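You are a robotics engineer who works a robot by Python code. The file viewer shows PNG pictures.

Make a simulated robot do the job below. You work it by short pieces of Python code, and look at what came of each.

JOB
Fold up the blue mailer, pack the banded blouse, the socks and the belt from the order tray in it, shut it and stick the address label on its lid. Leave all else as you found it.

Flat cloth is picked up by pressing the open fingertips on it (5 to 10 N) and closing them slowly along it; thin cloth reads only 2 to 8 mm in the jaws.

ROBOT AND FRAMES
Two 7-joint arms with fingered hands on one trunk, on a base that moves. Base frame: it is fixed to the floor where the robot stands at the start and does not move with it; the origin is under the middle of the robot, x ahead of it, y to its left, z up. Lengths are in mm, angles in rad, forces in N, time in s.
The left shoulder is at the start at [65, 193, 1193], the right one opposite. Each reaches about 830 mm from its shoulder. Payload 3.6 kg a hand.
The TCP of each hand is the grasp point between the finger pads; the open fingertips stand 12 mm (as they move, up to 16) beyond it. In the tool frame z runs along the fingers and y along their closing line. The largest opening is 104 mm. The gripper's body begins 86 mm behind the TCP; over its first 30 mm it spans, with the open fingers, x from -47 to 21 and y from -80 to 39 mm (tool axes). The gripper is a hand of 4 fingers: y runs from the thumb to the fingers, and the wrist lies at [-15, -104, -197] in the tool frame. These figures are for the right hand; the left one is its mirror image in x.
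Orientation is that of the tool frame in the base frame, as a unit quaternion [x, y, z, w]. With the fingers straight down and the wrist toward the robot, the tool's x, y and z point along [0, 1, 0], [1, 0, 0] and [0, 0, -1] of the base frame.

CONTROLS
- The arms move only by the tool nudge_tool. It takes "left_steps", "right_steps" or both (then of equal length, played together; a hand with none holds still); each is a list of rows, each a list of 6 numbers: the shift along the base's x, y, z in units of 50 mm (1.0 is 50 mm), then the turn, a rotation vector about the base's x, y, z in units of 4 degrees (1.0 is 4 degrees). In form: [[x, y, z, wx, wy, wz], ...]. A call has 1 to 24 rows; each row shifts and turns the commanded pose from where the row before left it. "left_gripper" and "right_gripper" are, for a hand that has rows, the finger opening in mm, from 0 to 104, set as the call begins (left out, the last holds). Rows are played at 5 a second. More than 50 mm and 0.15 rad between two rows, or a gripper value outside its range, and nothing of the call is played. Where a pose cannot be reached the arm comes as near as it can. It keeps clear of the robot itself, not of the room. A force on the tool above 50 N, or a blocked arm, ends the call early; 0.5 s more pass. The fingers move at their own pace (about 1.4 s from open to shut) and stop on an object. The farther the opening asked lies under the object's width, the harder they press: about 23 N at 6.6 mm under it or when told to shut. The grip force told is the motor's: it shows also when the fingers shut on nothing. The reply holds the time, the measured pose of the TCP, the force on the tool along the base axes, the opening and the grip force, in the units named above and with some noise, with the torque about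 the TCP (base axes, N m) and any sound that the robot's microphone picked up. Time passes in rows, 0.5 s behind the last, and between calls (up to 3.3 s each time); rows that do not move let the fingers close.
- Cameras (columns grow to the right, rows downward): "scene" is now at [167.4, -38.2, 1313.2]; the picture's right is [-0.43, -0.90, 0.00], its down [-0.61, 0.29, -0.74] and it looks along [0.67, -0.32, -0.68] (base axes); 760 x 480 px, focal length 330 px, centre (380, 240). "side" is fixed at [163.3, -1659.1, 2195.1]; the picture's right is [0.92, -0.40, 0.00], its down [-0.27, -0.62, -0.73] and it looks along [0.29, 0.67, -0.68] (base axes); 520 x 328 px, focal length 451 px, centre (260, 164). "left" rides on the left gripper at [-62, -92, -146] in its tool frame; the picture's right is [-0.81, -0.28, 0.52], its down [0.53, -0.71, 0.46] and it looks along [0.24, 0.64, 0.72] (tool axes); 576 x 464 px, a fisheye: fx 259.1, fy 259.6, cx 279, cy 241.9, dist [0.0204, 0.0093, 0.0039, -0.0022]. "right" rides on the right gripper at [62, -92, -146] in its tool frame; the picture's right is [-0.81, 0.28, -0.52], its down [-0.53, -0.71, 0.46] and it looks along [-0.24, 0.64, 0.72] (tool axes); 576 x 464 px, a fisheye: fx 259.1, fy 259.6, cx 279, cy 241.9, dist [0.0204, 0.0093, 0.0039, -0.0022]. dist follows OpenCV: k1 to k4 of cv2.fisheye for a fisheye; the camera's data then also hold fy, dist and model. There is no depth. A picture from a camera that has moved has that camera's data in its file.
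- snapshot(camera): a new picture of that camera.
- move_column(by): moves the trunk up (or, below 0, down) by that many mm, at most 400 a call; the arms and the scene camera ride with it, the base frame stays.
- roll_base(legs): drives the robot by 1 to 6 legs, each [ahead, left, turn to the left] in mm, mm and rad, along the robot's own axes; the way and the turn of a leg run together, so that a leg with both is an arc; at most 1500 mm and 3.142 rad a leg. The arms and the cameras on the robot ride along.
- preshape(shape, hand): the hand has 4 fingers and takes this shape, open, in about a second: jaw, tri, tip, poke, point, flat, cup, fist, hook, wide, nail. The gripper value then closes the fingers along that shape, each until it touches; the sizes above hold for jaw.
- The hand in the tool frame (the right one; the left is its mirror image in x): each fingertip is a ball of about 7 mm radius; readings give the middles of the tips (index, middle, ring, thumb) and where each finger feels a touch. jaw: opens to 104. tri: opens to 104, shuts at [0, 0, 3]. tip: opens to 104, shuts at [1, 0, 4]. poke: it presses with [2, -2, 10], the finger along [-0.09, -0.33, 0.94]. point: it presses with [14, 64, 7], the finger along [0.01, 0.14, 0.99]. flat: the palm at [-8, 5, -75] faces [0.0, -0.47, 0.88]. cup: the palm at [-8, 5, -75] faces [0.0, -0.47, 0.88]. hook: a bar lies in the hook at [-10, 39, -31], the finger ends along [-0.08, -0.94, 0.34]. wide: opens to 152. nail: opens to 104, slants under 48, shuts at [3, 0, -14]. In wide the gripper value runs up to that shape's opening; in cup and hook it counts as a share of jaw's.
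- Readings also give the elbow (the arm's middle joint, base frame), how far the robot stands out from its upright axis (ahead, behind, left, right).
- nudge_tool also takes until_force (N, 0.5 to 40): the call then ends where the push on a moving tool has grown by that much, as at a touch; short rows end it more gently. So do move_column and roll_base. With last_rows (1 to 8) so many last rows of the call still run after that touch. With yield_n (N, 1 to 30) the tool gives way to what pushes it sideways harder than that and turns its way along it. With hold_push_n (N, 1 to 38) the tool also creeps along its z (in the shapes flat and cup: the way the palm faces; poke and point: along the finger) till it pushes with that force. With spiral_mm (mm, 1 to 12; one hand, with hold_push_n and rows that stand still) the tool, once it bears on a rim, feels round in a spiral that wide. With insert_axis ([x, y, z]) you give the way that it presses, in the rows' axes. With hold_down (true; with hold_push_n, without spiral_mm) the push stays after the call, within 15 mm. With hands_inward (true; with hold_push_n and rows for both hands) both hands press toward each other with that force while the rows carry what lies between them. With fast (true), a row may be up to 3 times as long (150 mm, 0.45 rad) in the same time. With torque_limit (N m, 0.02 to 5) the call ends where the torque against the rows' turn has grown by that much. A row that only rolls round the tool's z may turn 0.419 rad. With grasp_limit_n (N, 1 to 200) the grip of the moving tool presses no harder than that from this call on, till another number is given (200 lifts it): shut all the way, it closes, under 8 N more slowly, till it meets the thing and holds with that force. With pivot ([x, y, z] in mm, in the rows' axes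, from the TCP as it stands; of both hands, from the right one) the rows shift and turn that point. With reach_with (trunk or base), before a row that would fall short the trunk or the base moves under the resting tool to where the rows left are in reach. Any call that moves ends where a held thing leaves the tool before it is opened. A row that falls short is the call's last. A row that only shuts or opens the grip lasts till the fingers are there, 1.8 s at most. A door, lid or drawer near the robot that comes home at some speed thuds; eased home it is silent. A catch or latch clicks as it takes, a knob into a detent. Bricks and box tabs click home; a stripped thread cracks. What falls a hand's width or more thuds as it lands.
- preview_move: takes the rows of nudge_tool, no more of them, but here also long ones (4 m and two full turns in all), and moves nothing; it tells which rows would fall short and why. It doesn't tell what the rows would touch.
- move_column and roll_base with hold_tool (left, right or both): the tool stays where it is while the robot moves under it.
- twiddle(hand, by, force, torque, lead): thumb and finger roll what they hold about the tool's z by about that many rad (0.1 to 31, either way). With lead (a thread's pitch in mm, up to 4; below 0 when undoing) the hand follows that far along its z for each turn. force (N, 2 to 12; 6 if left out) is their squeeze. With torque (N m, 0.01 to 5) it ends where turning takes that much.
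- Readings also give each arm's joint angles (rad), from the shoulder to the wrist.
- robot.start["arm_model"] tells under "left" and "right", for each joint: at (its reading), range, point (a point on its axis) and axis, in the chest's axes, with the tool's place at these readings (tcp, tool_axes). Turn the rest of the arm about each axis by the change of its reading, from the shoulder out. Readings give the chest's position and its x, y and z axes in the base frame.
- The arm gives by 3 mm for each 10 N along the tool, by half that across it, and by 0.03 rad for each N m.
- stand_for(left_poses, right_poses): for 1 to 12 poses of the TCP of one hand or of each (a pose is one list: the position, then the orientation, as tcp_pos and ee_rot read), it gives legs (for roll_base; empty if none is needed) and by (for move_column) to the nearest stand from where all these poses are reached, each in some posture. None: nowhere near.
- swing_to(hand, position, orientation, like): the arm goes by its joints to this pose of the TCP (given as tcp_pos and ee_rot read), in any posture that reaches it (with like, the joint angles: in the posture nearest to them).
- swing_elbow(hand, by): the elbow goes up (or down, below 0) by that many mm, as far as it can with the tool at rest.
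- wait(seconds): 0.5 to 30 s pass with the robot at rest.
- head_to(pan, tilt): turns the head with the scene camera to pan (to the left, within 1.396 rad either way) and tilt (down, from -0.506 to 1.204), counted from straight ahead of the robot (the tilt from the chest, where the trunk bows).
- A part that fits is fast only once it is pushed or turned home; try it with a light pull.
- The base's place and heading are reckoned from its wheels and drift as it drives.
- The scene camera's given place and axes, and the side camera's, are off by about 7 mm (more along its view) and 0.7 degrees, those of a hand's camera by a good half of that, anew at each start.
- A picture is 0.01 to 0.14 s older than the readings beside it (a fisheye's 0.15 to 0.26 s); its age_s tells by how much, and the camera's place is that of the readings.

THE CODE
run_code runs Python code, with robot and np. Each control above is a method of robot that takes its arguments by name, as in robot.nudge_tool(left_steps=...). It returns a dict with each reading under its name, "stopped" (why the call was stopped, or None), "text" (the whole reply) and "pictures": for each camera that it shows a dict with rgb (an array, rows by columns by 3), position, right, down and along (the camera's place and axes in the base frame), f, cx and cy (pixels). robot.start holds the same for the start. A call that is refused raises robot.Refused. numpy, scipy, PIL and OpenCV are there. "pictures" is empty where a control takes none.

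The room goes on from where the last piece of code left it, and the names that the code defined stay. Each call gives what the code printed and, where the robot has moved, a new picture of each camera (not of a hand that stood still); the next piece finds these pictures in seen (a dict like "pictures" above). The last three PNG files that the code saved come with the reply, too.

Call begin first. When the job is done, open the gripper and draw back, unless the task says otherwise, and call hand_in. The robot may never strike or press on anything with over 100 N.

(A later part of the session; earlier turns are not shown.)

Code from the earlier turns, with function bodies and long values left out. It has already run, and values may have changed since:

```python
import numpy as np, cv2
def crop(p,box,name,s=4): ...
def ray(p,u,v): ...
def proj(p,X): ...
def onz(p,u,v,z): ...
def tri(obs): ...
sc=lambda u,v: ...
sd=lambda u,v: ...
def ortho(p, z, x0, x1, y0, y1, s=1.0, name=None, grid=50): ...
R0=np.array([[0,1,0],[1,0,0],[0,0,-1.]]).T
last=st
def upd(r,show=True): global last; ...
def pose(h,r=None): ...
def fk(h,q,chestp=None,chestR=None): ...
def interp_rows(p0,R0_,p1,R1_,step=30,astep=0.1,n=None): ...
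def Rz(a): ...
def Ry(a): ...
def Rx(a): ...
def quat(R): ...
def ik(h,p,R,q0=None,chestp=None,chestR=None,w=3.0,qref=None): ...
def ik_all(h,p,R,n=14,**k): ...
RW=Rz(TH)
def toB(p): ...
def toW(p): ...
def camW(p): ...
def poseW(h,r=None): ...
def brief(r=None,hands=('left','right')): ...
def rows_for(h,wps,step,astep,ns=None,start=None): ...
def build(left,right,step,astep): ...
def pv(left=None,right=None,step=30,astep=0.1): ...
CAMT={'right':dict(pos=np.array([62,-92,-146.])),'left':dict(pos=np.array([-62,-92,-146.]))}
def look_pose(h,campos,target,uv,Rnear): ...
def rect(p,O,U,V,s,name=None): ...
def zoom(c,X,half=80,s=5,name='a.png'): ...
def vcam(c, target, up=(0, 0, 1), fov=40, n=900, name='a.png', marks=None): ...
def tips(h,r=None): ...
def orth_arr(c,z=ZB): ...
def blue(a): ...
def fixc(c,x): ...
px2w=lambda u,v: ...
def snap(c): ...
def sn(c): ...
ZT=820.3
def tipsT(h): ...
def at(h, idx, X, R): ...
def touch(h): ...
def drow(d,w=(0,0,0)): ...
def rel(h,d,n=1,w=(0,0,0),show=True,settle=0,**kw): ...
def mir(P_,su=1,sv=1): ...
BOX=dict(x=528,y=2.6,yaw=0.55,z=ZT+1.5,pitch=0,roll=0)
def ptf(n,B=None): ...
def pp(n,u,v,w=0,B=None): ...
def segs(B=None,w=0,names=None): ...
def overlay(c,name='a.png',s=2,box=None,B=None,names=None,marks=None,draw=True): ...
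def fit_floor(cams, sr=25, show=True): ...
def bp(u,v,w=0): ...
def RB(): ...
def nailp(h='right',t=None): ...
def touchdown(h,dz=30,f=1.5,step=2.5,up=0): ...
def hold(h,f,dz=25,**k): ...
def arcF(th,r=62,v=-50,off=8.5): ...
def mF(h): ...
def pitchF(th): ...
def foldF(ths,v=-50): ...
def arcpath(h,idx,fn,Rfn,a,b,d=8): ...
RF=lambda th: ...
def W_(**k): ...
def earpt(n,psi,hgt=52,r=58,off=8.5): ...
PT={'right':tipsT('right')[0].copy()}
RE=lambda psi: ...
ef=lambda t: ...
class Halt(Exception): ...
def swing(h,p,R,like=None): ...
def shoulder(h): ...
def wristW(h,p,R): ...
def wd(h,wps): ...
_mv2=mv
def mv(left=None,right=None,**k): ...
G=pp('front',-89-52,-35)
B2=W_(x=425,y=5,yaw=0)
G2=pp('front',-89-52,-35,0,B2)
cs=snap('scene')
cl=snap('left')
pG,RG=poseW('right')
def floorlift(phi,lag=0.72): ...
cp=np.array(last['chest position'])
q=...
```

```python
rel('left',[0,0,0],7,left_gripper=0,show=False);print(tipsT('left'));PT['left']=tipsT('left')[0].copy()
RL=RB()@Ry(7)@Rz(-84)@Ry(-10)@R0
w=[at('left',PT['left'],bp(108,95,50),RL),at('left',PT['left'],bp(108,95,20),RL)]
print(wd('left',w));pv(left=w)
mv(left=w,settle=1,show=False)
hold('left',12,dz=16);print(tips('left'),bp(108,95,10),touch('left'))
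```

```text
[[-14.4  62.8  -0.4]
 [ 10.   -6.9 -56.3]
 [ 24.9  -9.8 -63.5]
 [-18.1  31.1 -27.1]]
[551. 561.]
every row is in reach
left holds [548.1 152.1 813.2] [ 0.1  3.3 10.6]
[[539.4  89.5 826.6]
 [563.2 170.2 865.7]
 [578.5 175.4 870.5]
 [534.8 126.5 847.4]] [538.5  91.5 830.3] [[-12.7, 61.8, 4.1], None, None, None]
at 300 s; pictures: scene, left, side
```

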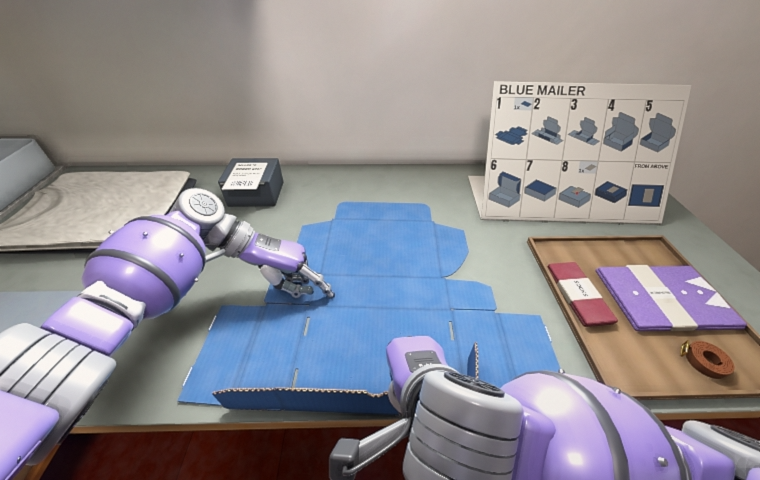

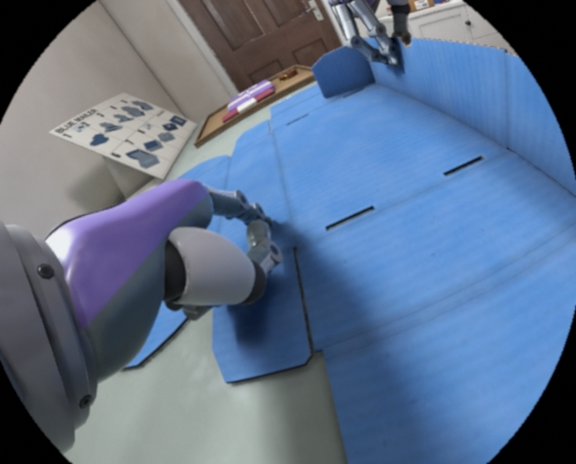

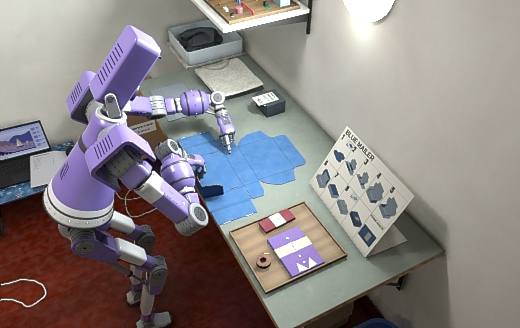

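```python
pG,RG=poseW('right')
pl,Rl=poseW('left');camL=pl+Rl@CAMT['left']['pos'];print('left cam in blank frame',RB().T@(camL-bp(89,0,0)))
def liftto(a,b,**k):
    n=int(np.ceil(abs(b-a)/4));mv(right=[floorlift(t) for t in np.linspace(a,b,n+1)[1:]],step=14,settle=3,show=False,**k)
    print(b,'R',mF('right'),last['right_torque'],'L',mF('left'),tips('left')[0],last['stopped'])
for a,b in((0,8),(8,20),(20,40)):
    liftto(a,b,until_force=6)
    if last['stopped']: break
def Btilt(phi,**k):
    H=bp(89,0,1.5);c=H+RB()@Ry(phi)@[-89,0,0];return W_(x=c[0],y=c[1],z=c[2],pitch=phi,back=phi,**k)
cl=snap('left');overlay(cl,'a.png',2,B=Btilt(b));cs=snap('scene');overlay(cs,'b.png',2.5,(160,160,600,480),B=Btilt(b))
```

```text
left cam in blank frame [-34.1 267.6 125.9]
8 R [-0.6 -1.2 -1.1] [0.01, 0.07, 0.0] L [-0.3  3.5 11.5] [538.9  87.2 827.1] None
20 R [-1.6 -1.5 -1.3] [-0.06, 0.04, -0.01] L [ 0.   2.1 11.5] [539.7  87.2 829.2] None
40 R [-1.9 -1.4 -1.1] [0.02, 0.05, -0.01] L [ 0.7  1.7 12.5] [539.2  86.3 828.8] None
at 308 s; pictures: scene, right, side, a.png, b.png
```

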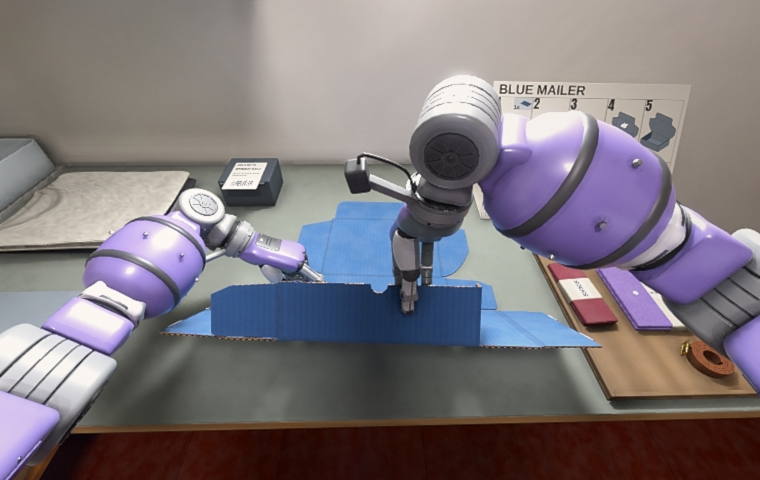

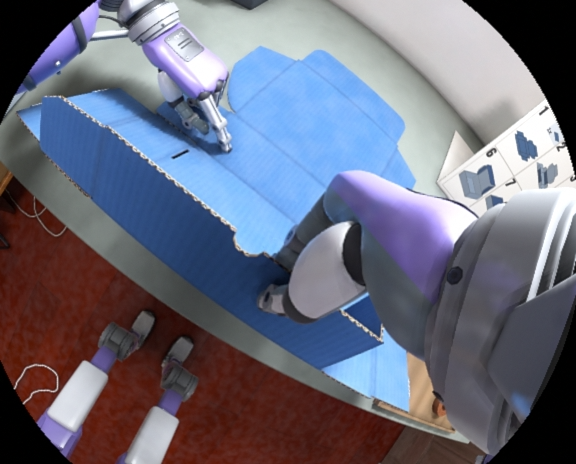

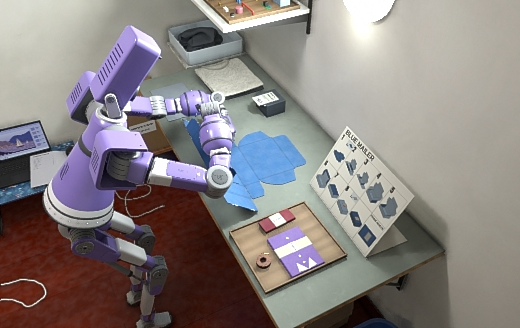

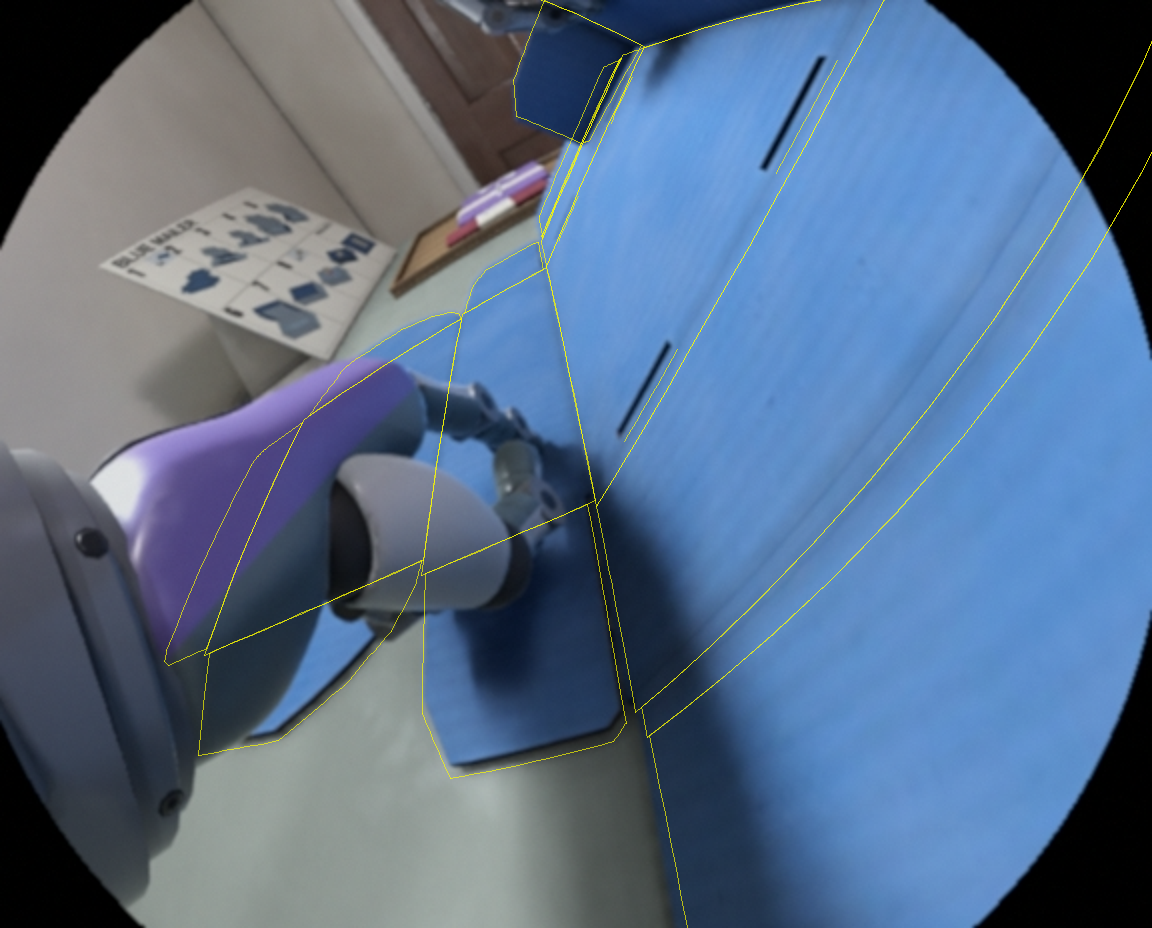

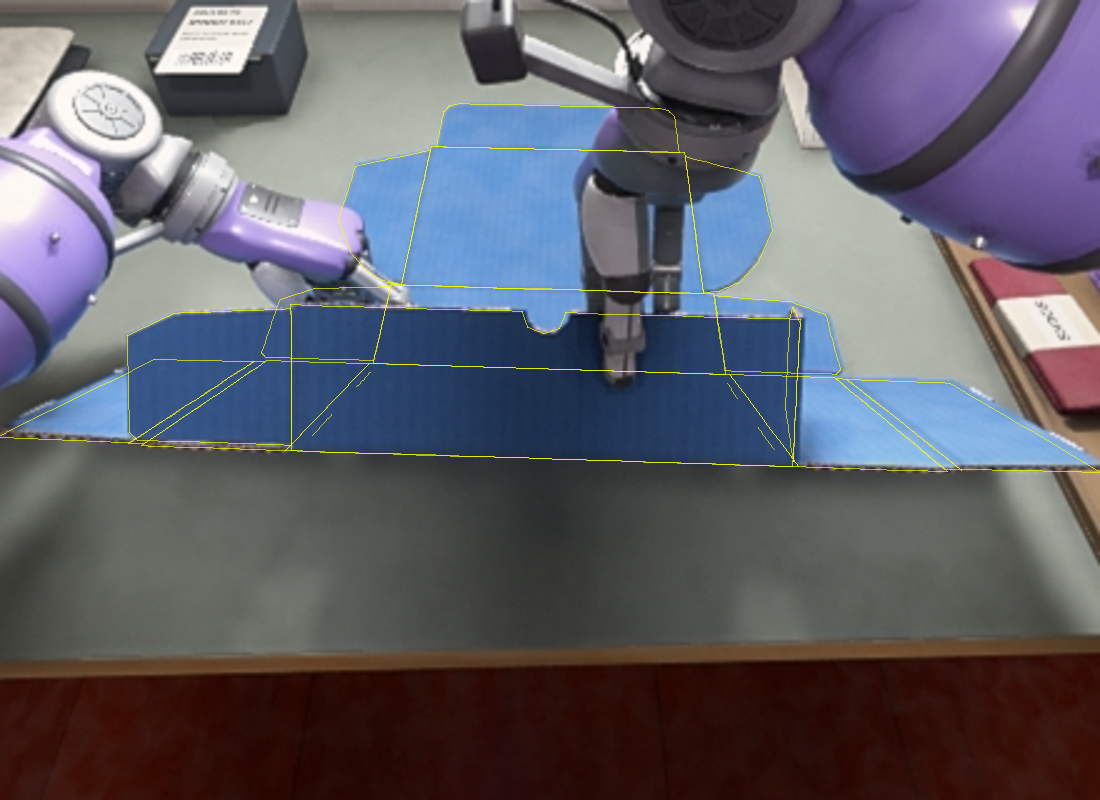

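```python
r=upd(robot.roll_base(legs=[[80,0,0]],hold_tool='both'));print(r['robot x, y, heading'])
if 'cut short' in r['text']: raise Halt()
p,R=poseW('left');tp=tips('left')[0]
Rn=Rz(-14)@R;print(wd('left',at('left',0,tp,Rn)))
rel('left',[0,0,0],5,w=(0,0,-14),pivot=list(RW@(tp-p)),hold_push_n=12,hold_down=True)
pl,Rl=poseW('left');camL=pl+Rl@CAMT['left']['pos'];print('left cam in blank frame',RB().T@(camL-bp(89,0,0)),tips('left')[0])
for a,b in((40,60),(60,72)):
    liftto(a,b,until_force=5)
    if last['stopped']: break
cr=snap('right');overlay(cr,'a.png',2,B=Btilt(b))
```

```text
t=310.0 stop=None
 l pW=[548.8 148.7 814. ] F=[-0.4  1.5 13.4] T=[-0.79, 0.07, -0.02] w=96.1 gf=0.1
 r pW=[412.2 -33.  978.1] F=[-1.5 -2.3 -0.9] T=[0.02, 0.01, 0.01] w=0.1 gf=11.8
  * left_still pressing with: 12
  * left_touch: [[-12.3, 62.3, 3.6], -, -, -]
  * right_touch: [[5.5, -0.5, 3.6], [-9.9, -2.8, 0.9], [-26.8, -3.9, -1.0], [-1.0, -4.5, 3.5]]
[183.3, -290.6, 0.066]
[536.]
t=311.6 stop=None
 l pW=[562.6 145.7 813.1] F=[ 0.   1.9 13.7] T=[-0.79, 0.21, 0.02] w=96.1 gf=0.1
  * left_still pressing with: 12
  * left_touch: [[-12.1, 63.0, 3.9], -, -, -]
  * right_touch: [[6.3, -0.6, 4.7], [-10.3, -2.5, 0.9], [-27.6, -4.3, -1.3], [-0.9, -4.5, 3.9]]
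left cam in blank frame [ 10. 274. 125.] [540.2  86.7 826.4]
60 R [-2.1 -3.   0.2] [0.0, 0.07, 0.01] L [ 1.4  0.6 12.2] [540.2  87.7 826.4] None
72 R [-2.9 -1.1  1.4] [-0.02, 0.18, 0.07] L [ 2.  -0.4 12.5] [541.   86.2 828.4] None
at 317 s; pictures: scene, right, left, side, a.png
```

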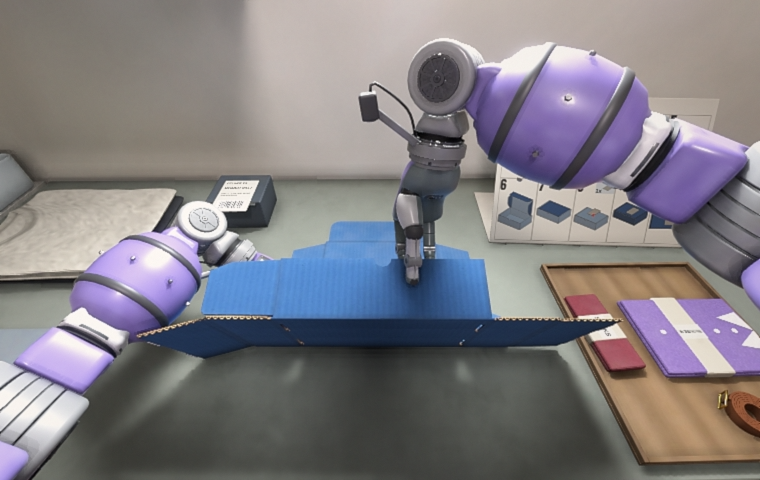

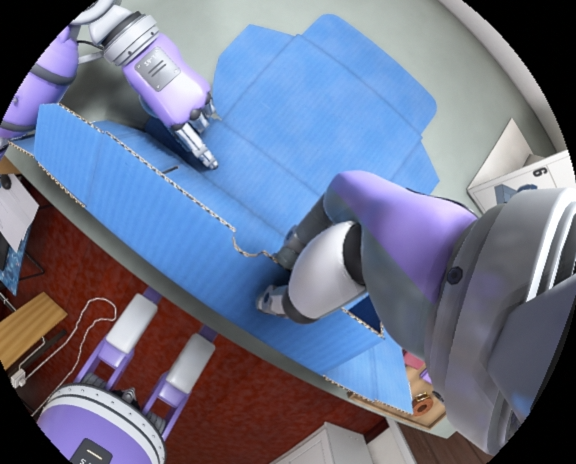

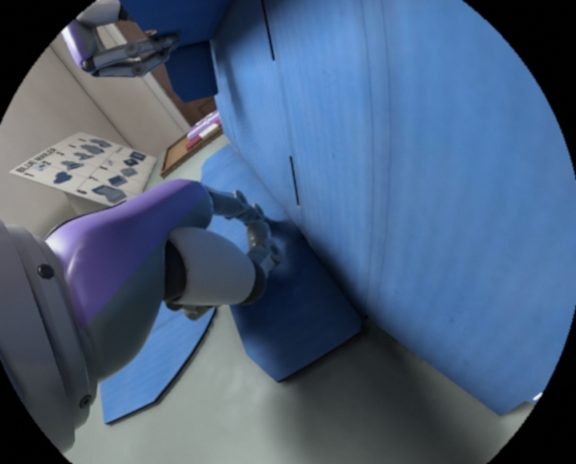

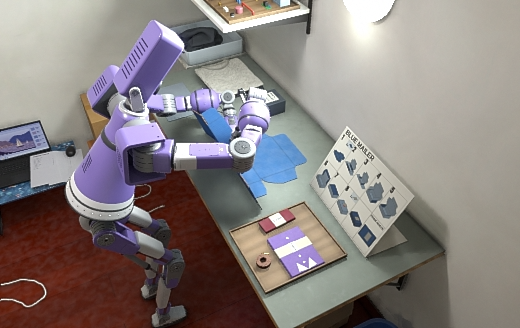

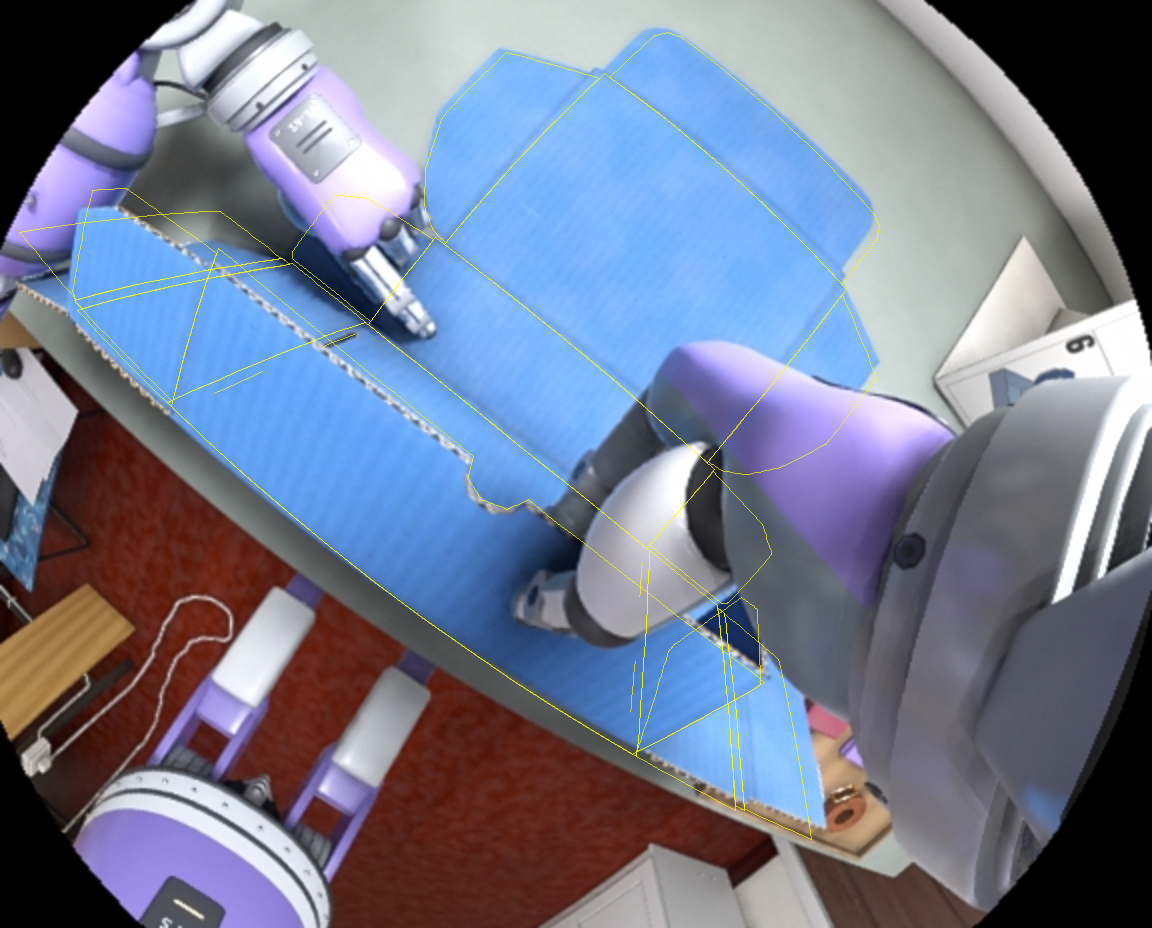

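```python
liftto(72,50);liftto(50,34)
mv(left=[(poseW('left')[0]+[10,40,50],None),([520,300,960],Rz(-50)@R0)],show=False)
r=upd(robot.roll_base(legs=[[-80,0,0]],hold_tool='right'));print(r['robot x, y, heading'])
if 'cut short' in r['text']: raise Halt()
liftto(34,15);liftto(15,0)
BOX['back']=28
cs=snap('scene');cl=snap('left');fit_floor([cs,cl,snap('right')],sr=20)
overlay(cl,'a.png',2)
```

```text
50 R [-1.5 -2.2  0.6] [0.02, 0.01, 0.03] L [ 1.2  2.1 12.3] [539.5  86.8 827.6] None
34 R [-1.5 -2.7  1.4] [0.02, 0.09, 0.04] L [ 0.8  2.5 12. ] [539.1  86.8 827.4] None
t=326.4 stop=None
 l pW=[439.9 300.9 952.5] F=[0.3 0.5 0.7] T=[0.01, 0.0, -0.02] w=96.1 gf=0.2
 r pW=[398.8 -31.7 962.8] F=[-0.7 -0.7  0.3] T=[-0.01, 0.04, 0.03] w=0.1 gf=12.1
  * right_touch: [[7.2, -1.0, 3.8], [-10.2, -1.1, 0.8], [-27.5, -3.3, -2.0], [0.1, -3.4, 3.6]]
[106.7, -293.3, 0.068]
15 R [ 0.3 -0.6  0.5] [-0.03, 0.01, 0.01] L [ 0.4 -0.3  0.2] [470.3 245.  950.7] None
0 R [0.1 0.2 0.4] [-0.02, -0.06, 0.02] L [-0.2 -0.5 -0.2] [470.3 245.1 950.6] None
floor [427.3   0.2  -3.7] n 5 res 1.4
at 330 s; pictures: scene, right, left, side, a.png
```

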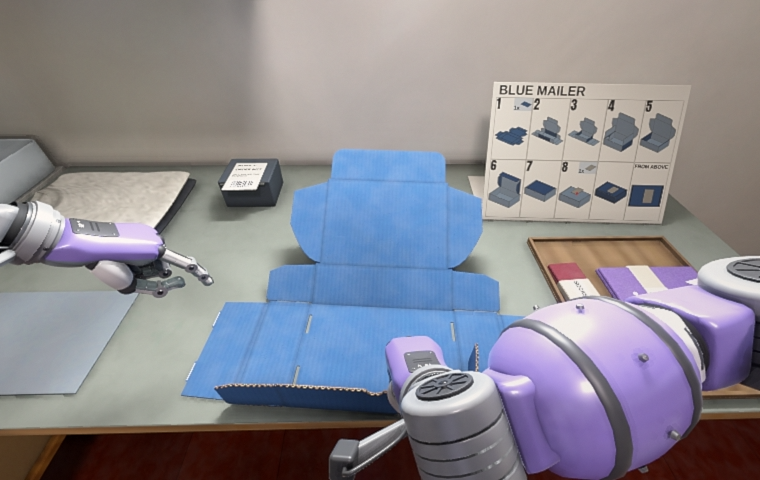

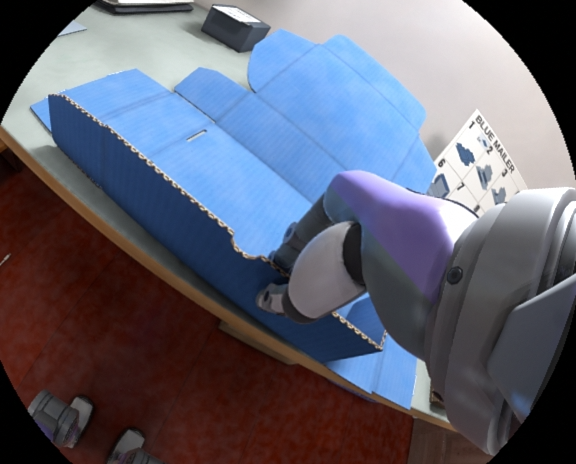

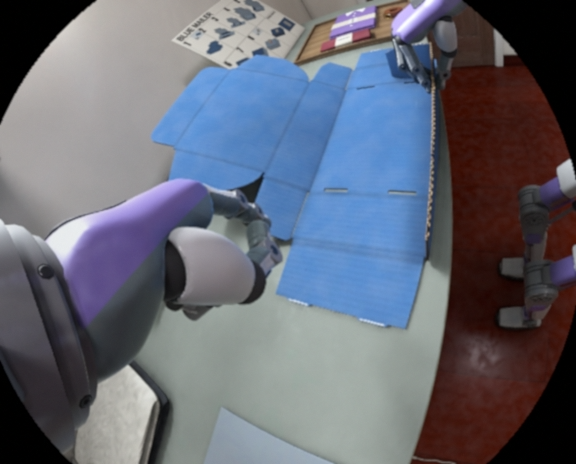

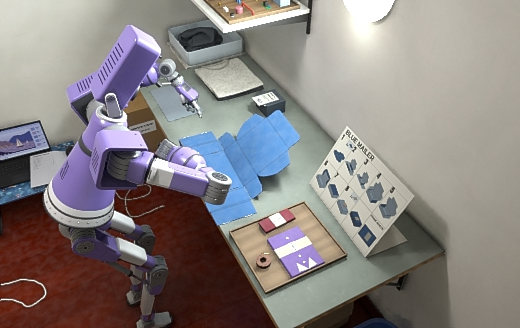

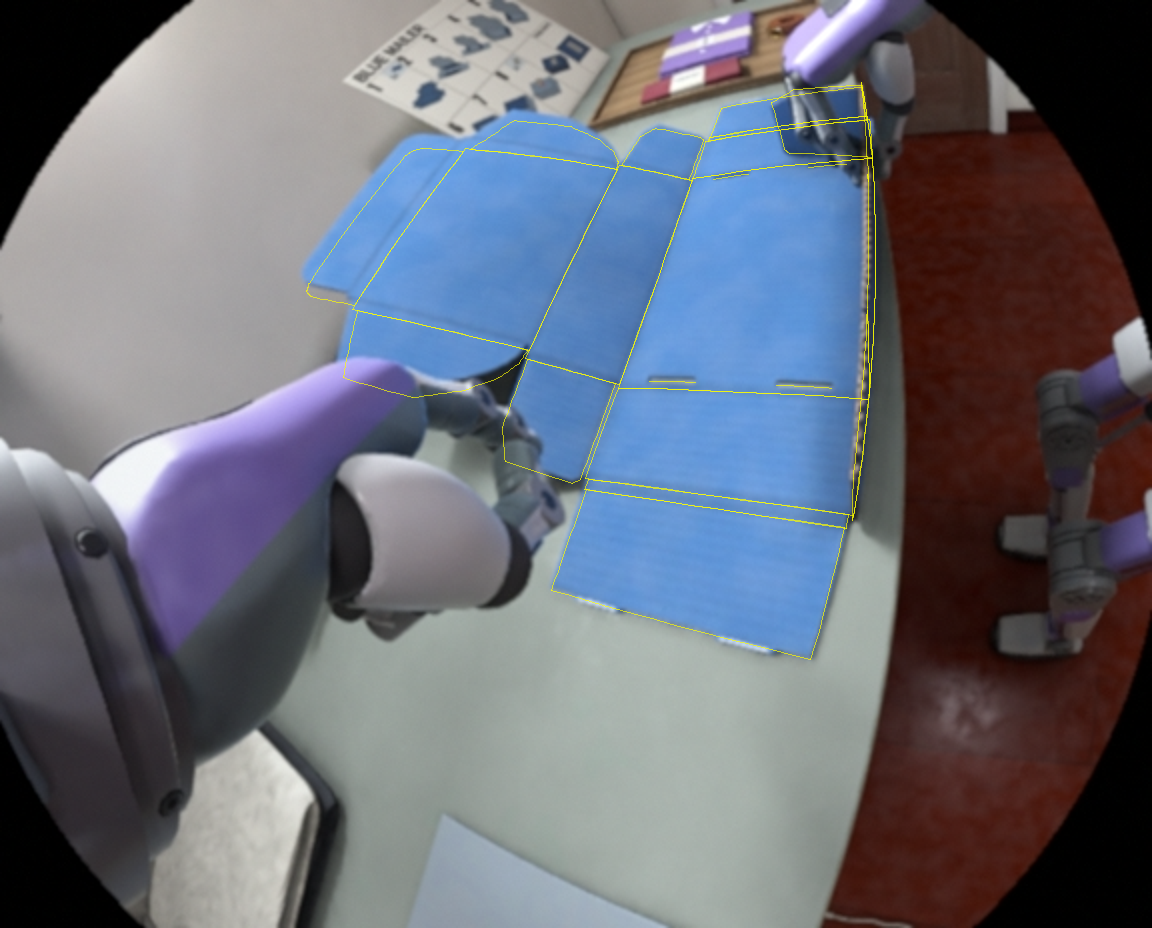

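```python
BOX['back']=32
RL=RB()@Rz(-88)@Ry(-14)@R0
w=[at('left',PT['left'],bp(-40,85,120),RL),at('left',PT['left'],bp(-40,85,20),RL)]
print(wd('left',w));mv(left=w,settle=1,show=False,step=20)
hold('left',14,dz=16);print(tips('left')[0])
rel('right',[0,0,0],4,right_gripper=50,show=False)
mv(right=[(poseW('right')[0]+[25,-10,45],Ry(8)@R0),([450,-200,960],Rz(45)@R0)],step=20,show=False)
upd(robot.preshape(shape='point',hand='right'),False);rel('right',[0,0,0],5,right_gripper=0,show=False)
mv(right=([440,-300,930],Rz(65)@Ry(-30)@R0),show=False)
r=upd(robot.roll_base(legs=[[95,0,0]],hold_tool='left'));print(r['robot x, y, heading'])
cs=snap('scene');cl=snap('left');cr=snap('right');fit_floor([cs,cl,cr],sr=15)
overlay(cr,'a.png',2);overlay(cs,'b.png',2.5,(160,100,600,480))
```

```text
[398. 436.]
left holds [410.4 147.  809.2] [-0.3  5.  10.2]
[394.1  86.9 825.7]
t=349.5 stop=None
 l pW=[409.9 144.1 808.7] F=[ 0.5  3.2 14.6] T=[-0.94, 0.18, -0.06] w=96.1 gf=0.0
 r pW=[ 534.8 -297.   929.8] F=[-0.1  0.3 -0.1] T=[0.0, 0.0, 0.03] w=95.9 gf=0.1
  * left_still pressing with: 14
  * left_touch: [[-14.5, 62.2, 3.2], -, -, -]
[201.1, -289.6, 0.072]
floor [428.7  -0.8  -3.3] n 3 res 3.7
at 349 s; pictures: scene, right, left, side, a.png, b.png
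```

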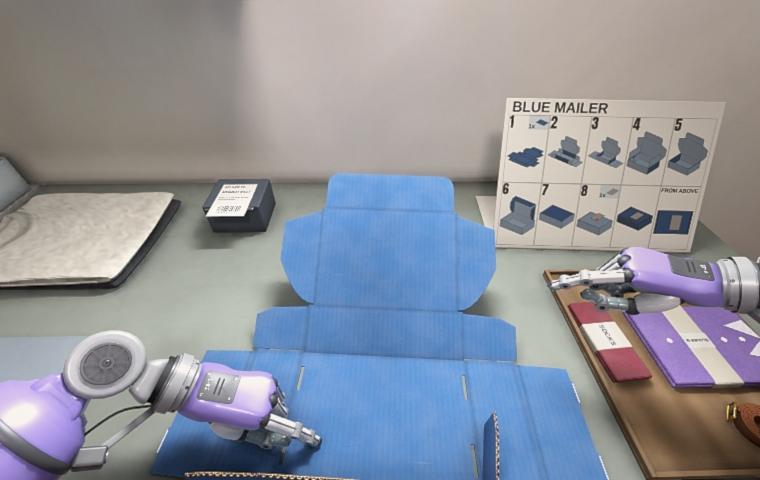

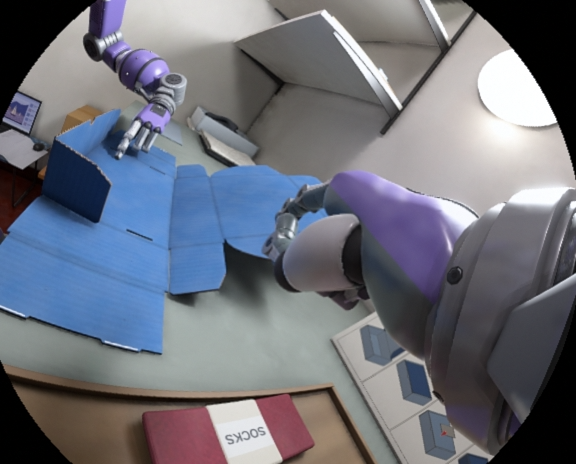

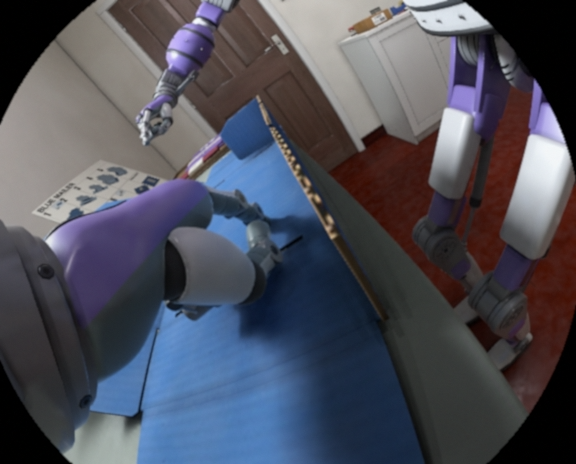

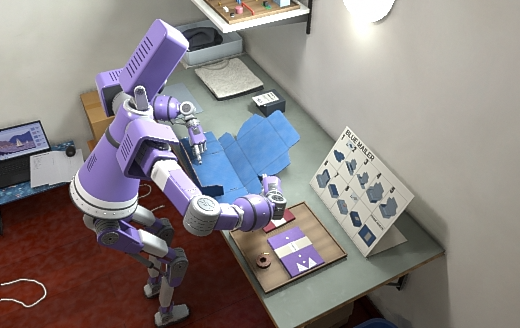

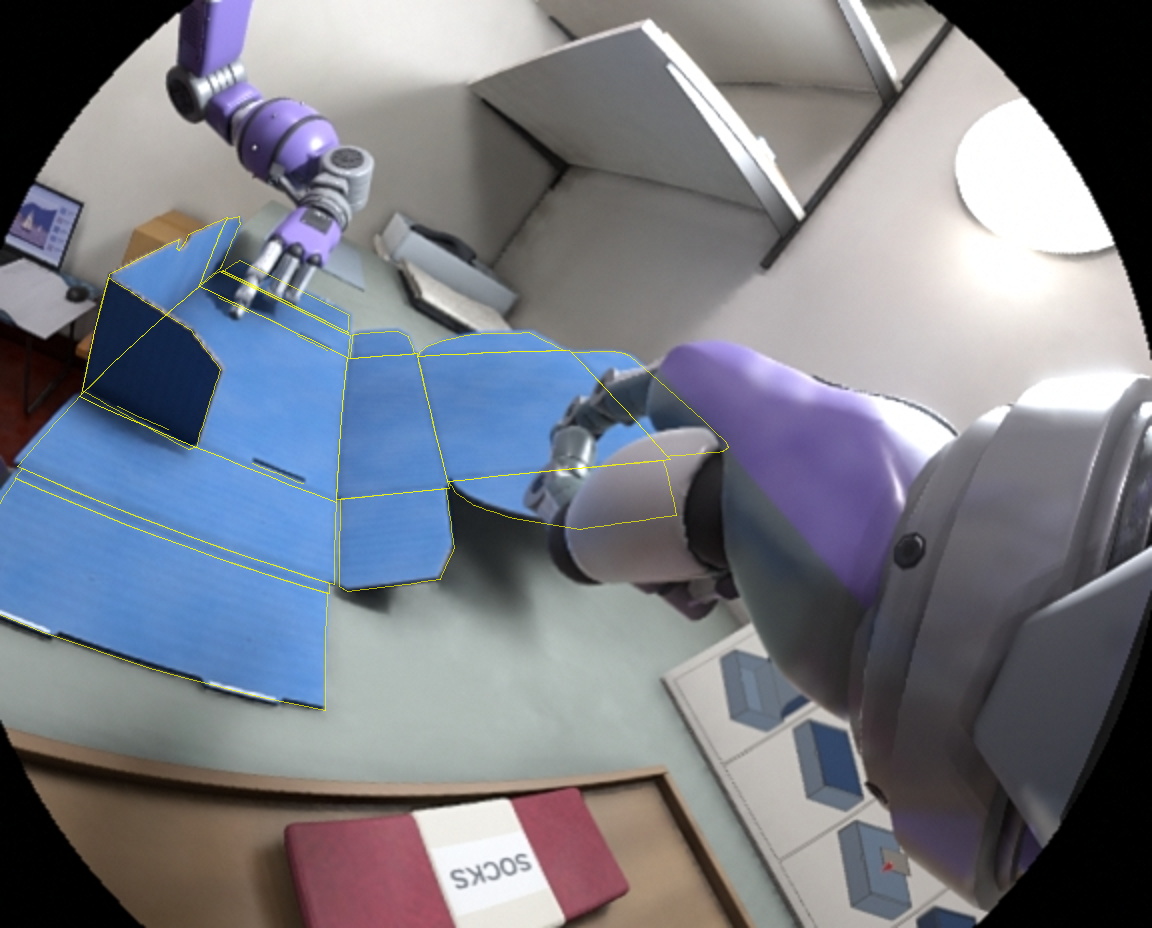

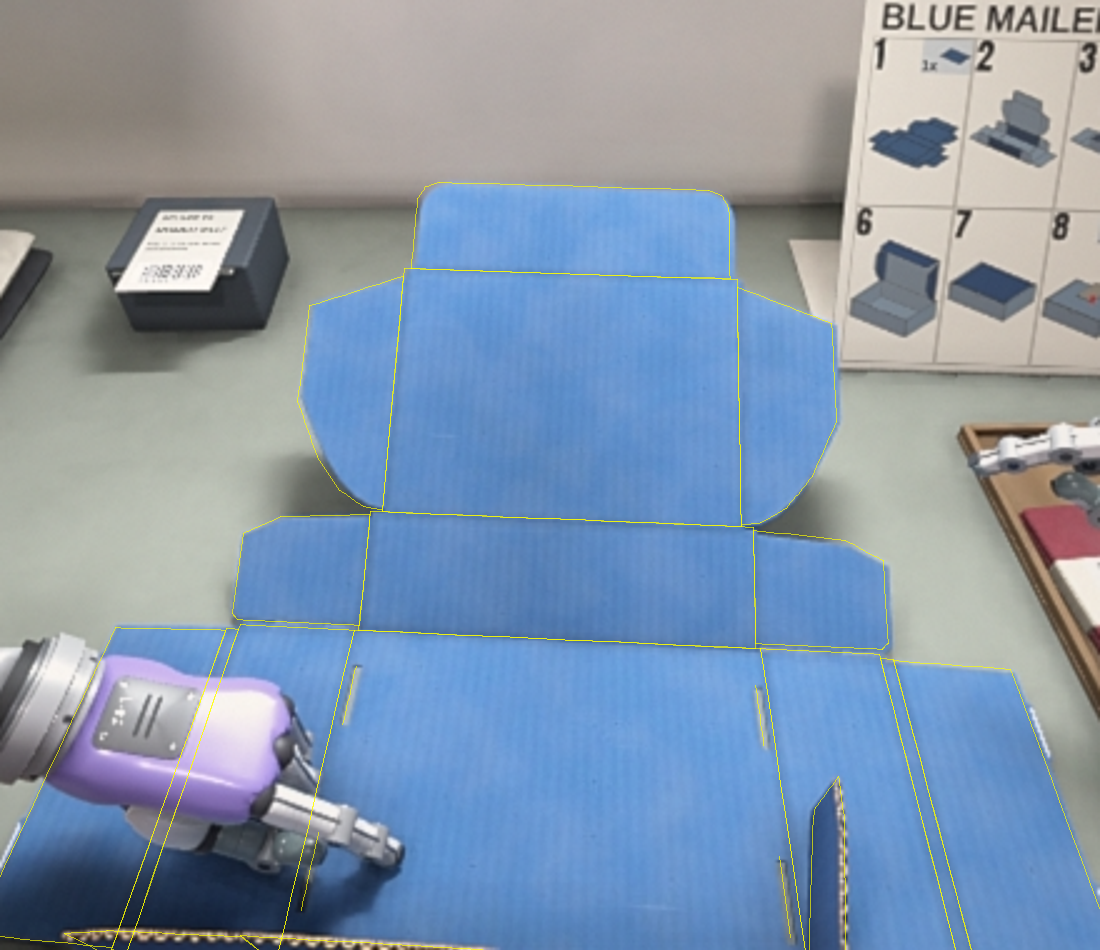

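```python
def lidpt(th,v=-158): return pp('lid',280,v,-9,W_(back=th,lid=0))
def RLid(th): return RB()@Rz(np.interp(th,[20,90,127],[72,85,90]))@Ry(-40)@R0
w=[at('right',PT['right'],lidpt(22,-235)+[-20,0,8],RLid(22)),at('right',PT['right'],lidpt(22),RLid(22))]
print(wd('right',w),[x[0] for x in w],lidpt(22));pv(right=w)
mv(right=w,step=12,until_force=3)
for a,b in((22,36),(36,60)):
    if last['stopped']: break
    mv(right=arcpath('right',PT['right'],lidpt,RLid,a,b,3.5),step=14,settle=3,show=False,until_force=4);print(b,mF('right'),touch('right'),mF('left'),last['stopped'])
BOX['back']=b+3
cs=snap('scene');cl=snap('left');cr=snap('right');fit_floor([cs,cl,cr],sr=15)
overlay(cr,'a.png',2);overlay(cs,'b.png',2,(160,0,600,480))
```

```text
[604. 591.] [array([ 660.1, -301.4,  852.5]), array([ 684.6, -224.6,  844.5])] [ 688.6 -174.2  885. ]
every row is in reach
Traceback (most recent call last):
  File "code56", line 6, in <module>
    mv(right=w,step=12,until_force=3)
    ~~^^^^^^^^^^^^^^^^^^^^^^^^^^^^^^^
  File "code48", line 15, in mv
    if d.max()>578: raise Halt('%s wrist too far %s'%(h,d))
                    ^^^^^^^^^^^^^^^^^^^^^^^^^^^^^^^^^^^^^^^
Halt: right wrist too far [604. 591.]
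at 349 s; pictures: scene, side
```

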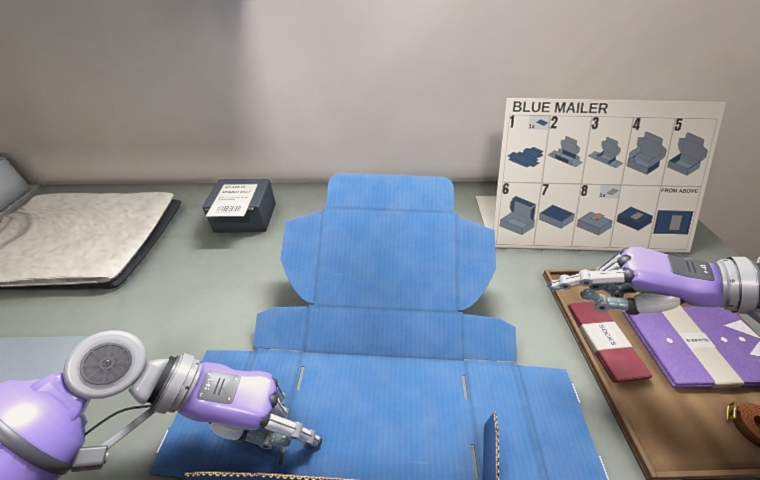

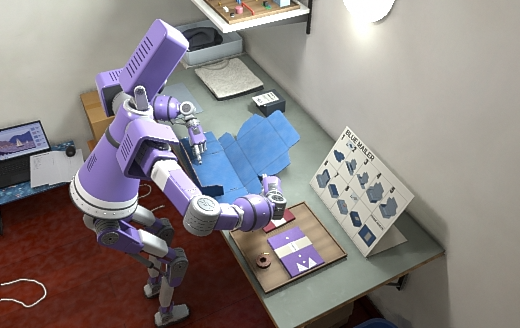

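```python
mv(right=(poseW('right')[0]+[0,50,0],None),show=False)
r=upd(robot.roll_base(legs=[[10,-90,0]],hold_tool='left'),False);print(r['robot x, y, heading'],'cut' in r['text'])
cs=snap('scene');cl=snap('left');cr=snap('right');fit_floor([cs,cl,cr],sr=15)
w=[at('right',PT['right'],lidpt(22,-222)+[-20,0,8],RLid(22)),at('right',PT['right'],lidpt(22),RLid(22))]
print(wd('right',w))
mv(right=w,step=12,until_force=3)
for a,b in((22,36),(36,60)):
    if last['stopped']: break
    mv(right=arcpath('right',PT['right'],lidpt,RLid,a,b,3.5),step=14,settle=3,show=False,until_force=4);print(b,mF('right'),touch('right'),mF('left'),last['stopped'])
BOX['back']=b+3
cs=snap('scene');cl=snap('left');cr=snap('right');fit_floor([cs,cl,cr],sr=15)
overlay(cr,'a.png',2);overlay(cs,'b.png',2,(100,0,600,480))
```

```text
[215.0, -380.0, 0.068] False
floor [427.2  -1.1  -3.8] n 2 res 0.3
[547. 551.]
t=362.2 stop=None
 r pW=[ 679.9 -224.2  845.9] F=[ 0.3 -0.1  0. ] T=[-0.02, -0.01, 0.0] w=95.9 gf=0.0
  * left_still pressing with: 14
  * left_touch: [[-13.8, 62.9, 3.8], -, -, -]
36 [-0.2 -0.5 -0.6] [[18.5, 59.1, -39.3], None, None, None] [-0.7  0.2 15.5] None
60 [ 0.5 -0.  -0.2] [[19.4, 56.9, -36.4], None, None, None] [-0.5  0.1 14.3] None
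floor [427.2  -0.9  -3.8] n 2 res 0.2
at 369 s; pictures: scene, right, side, a.png, b.png
```

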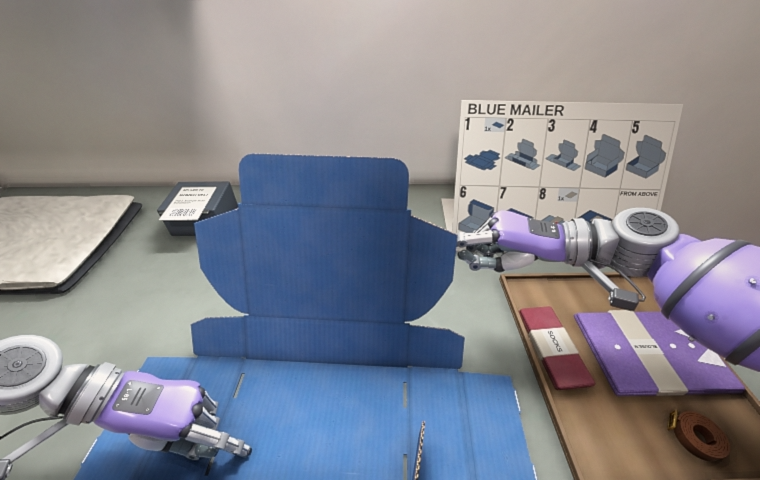

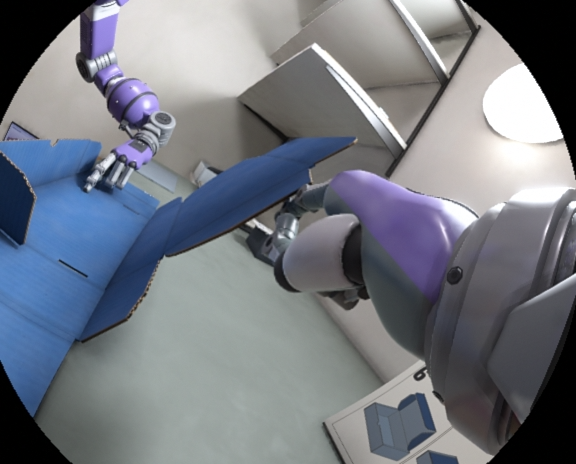

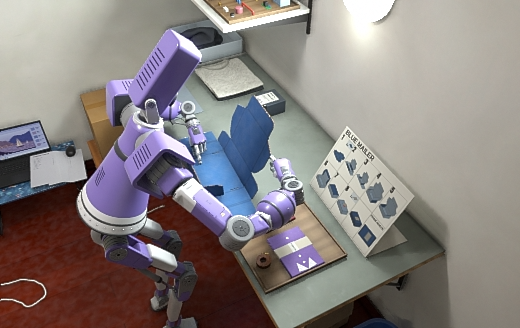

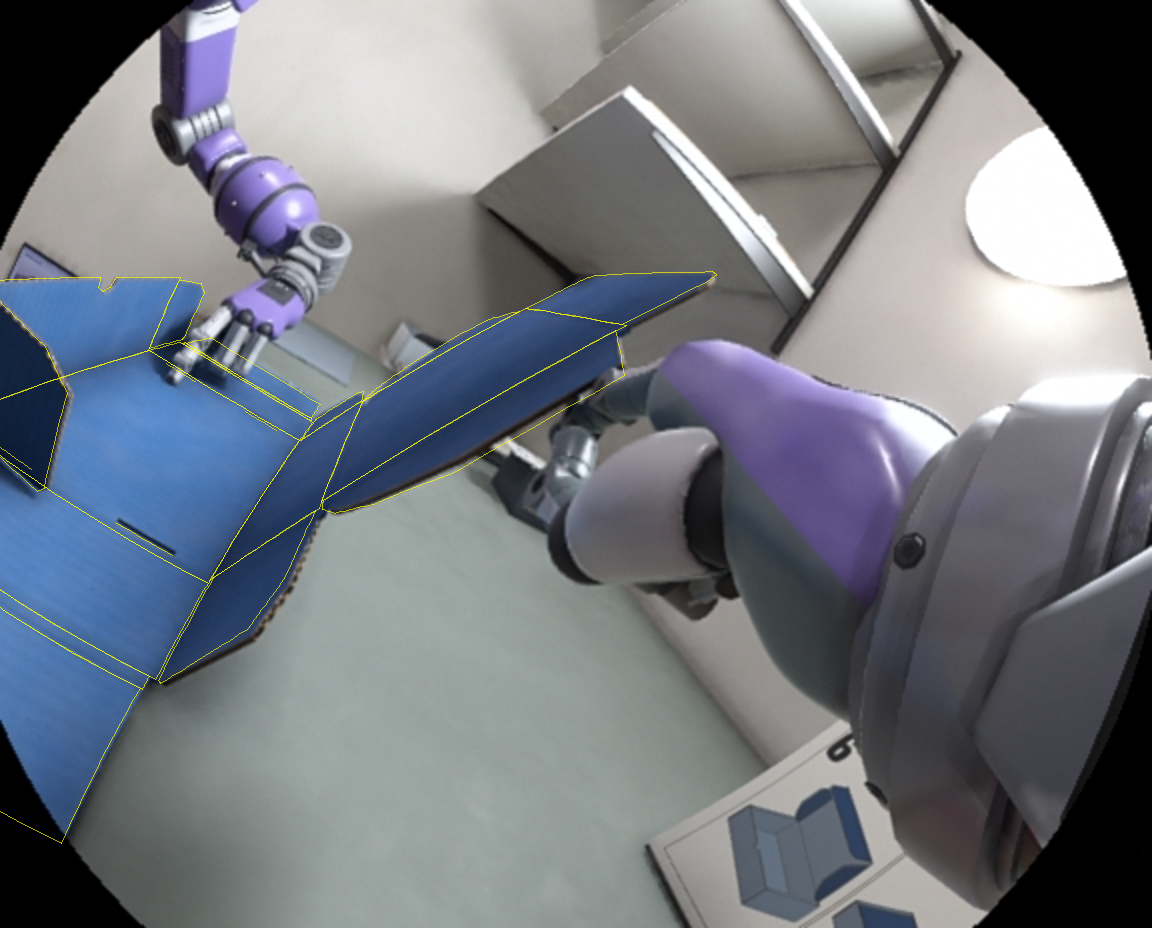

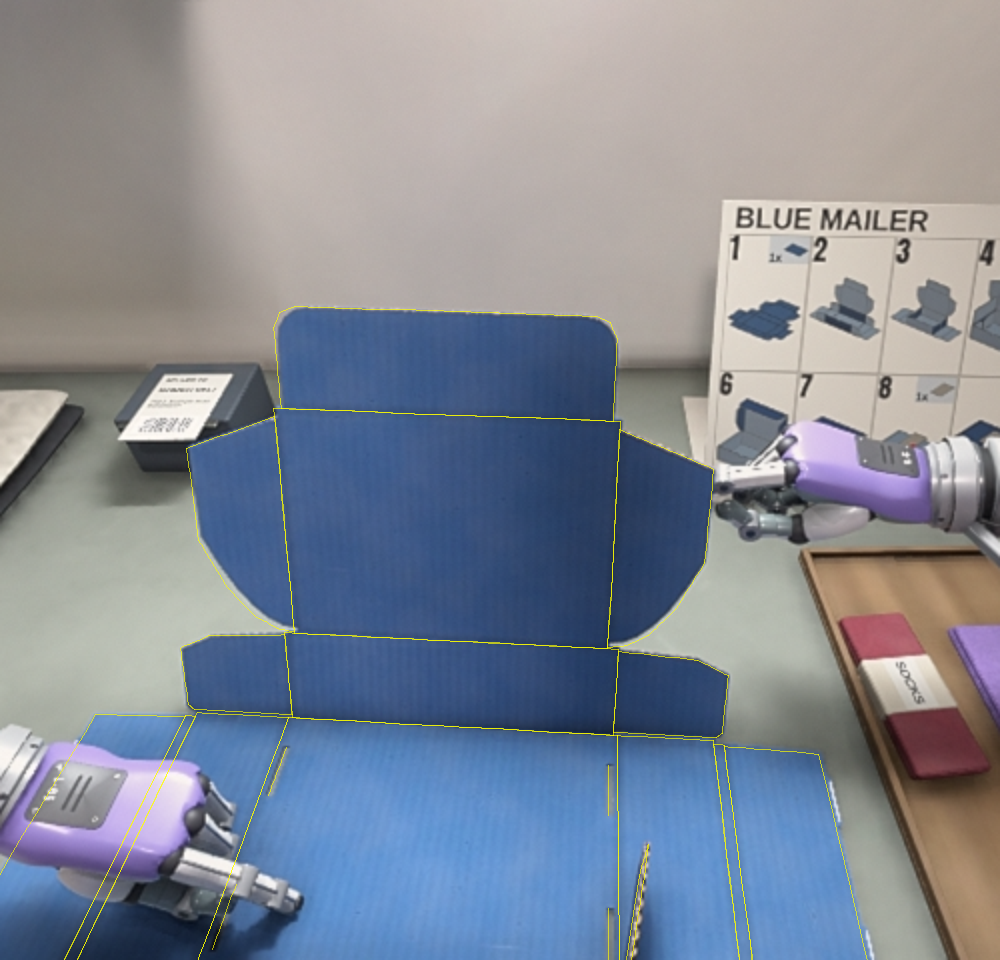

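```python
lidp2=lambda th:lidpt(th,np.interp(th,[60,90,100],[-158,-150,-140]))
for a,b in((60,88),(88,112)):
    mv(right=arcpath('right',PT['right'],lidp2,RLid,a,b,3.5),step=14,settle=3,show=False,until_force=4);print(b,mF('right'),touch('right'),mF('left'),last['stopped'])
    if last['stopped']: break
BOX['back']=b
cs=snap('scene');cl=snap('left');cr=snap('right');fit_floor([cs,cl,cr],sr=15)
overlay(cr,'a.png',2);overlay(cl,'b.png',2)
```

```text
88 [ 1.  -0.9  0.4] [None, None, None, [22.9, 38.1, -21.0]] [-0.1  0.4 15.4] None
112 [0.8 0.  0.2] [None, None, None, [22.9, 22.9, -23.7]] [-0.5  0.6 14.9] None
slots found 1
at 378 s; pictures: scene, right, left, side, a.png, b.png
```

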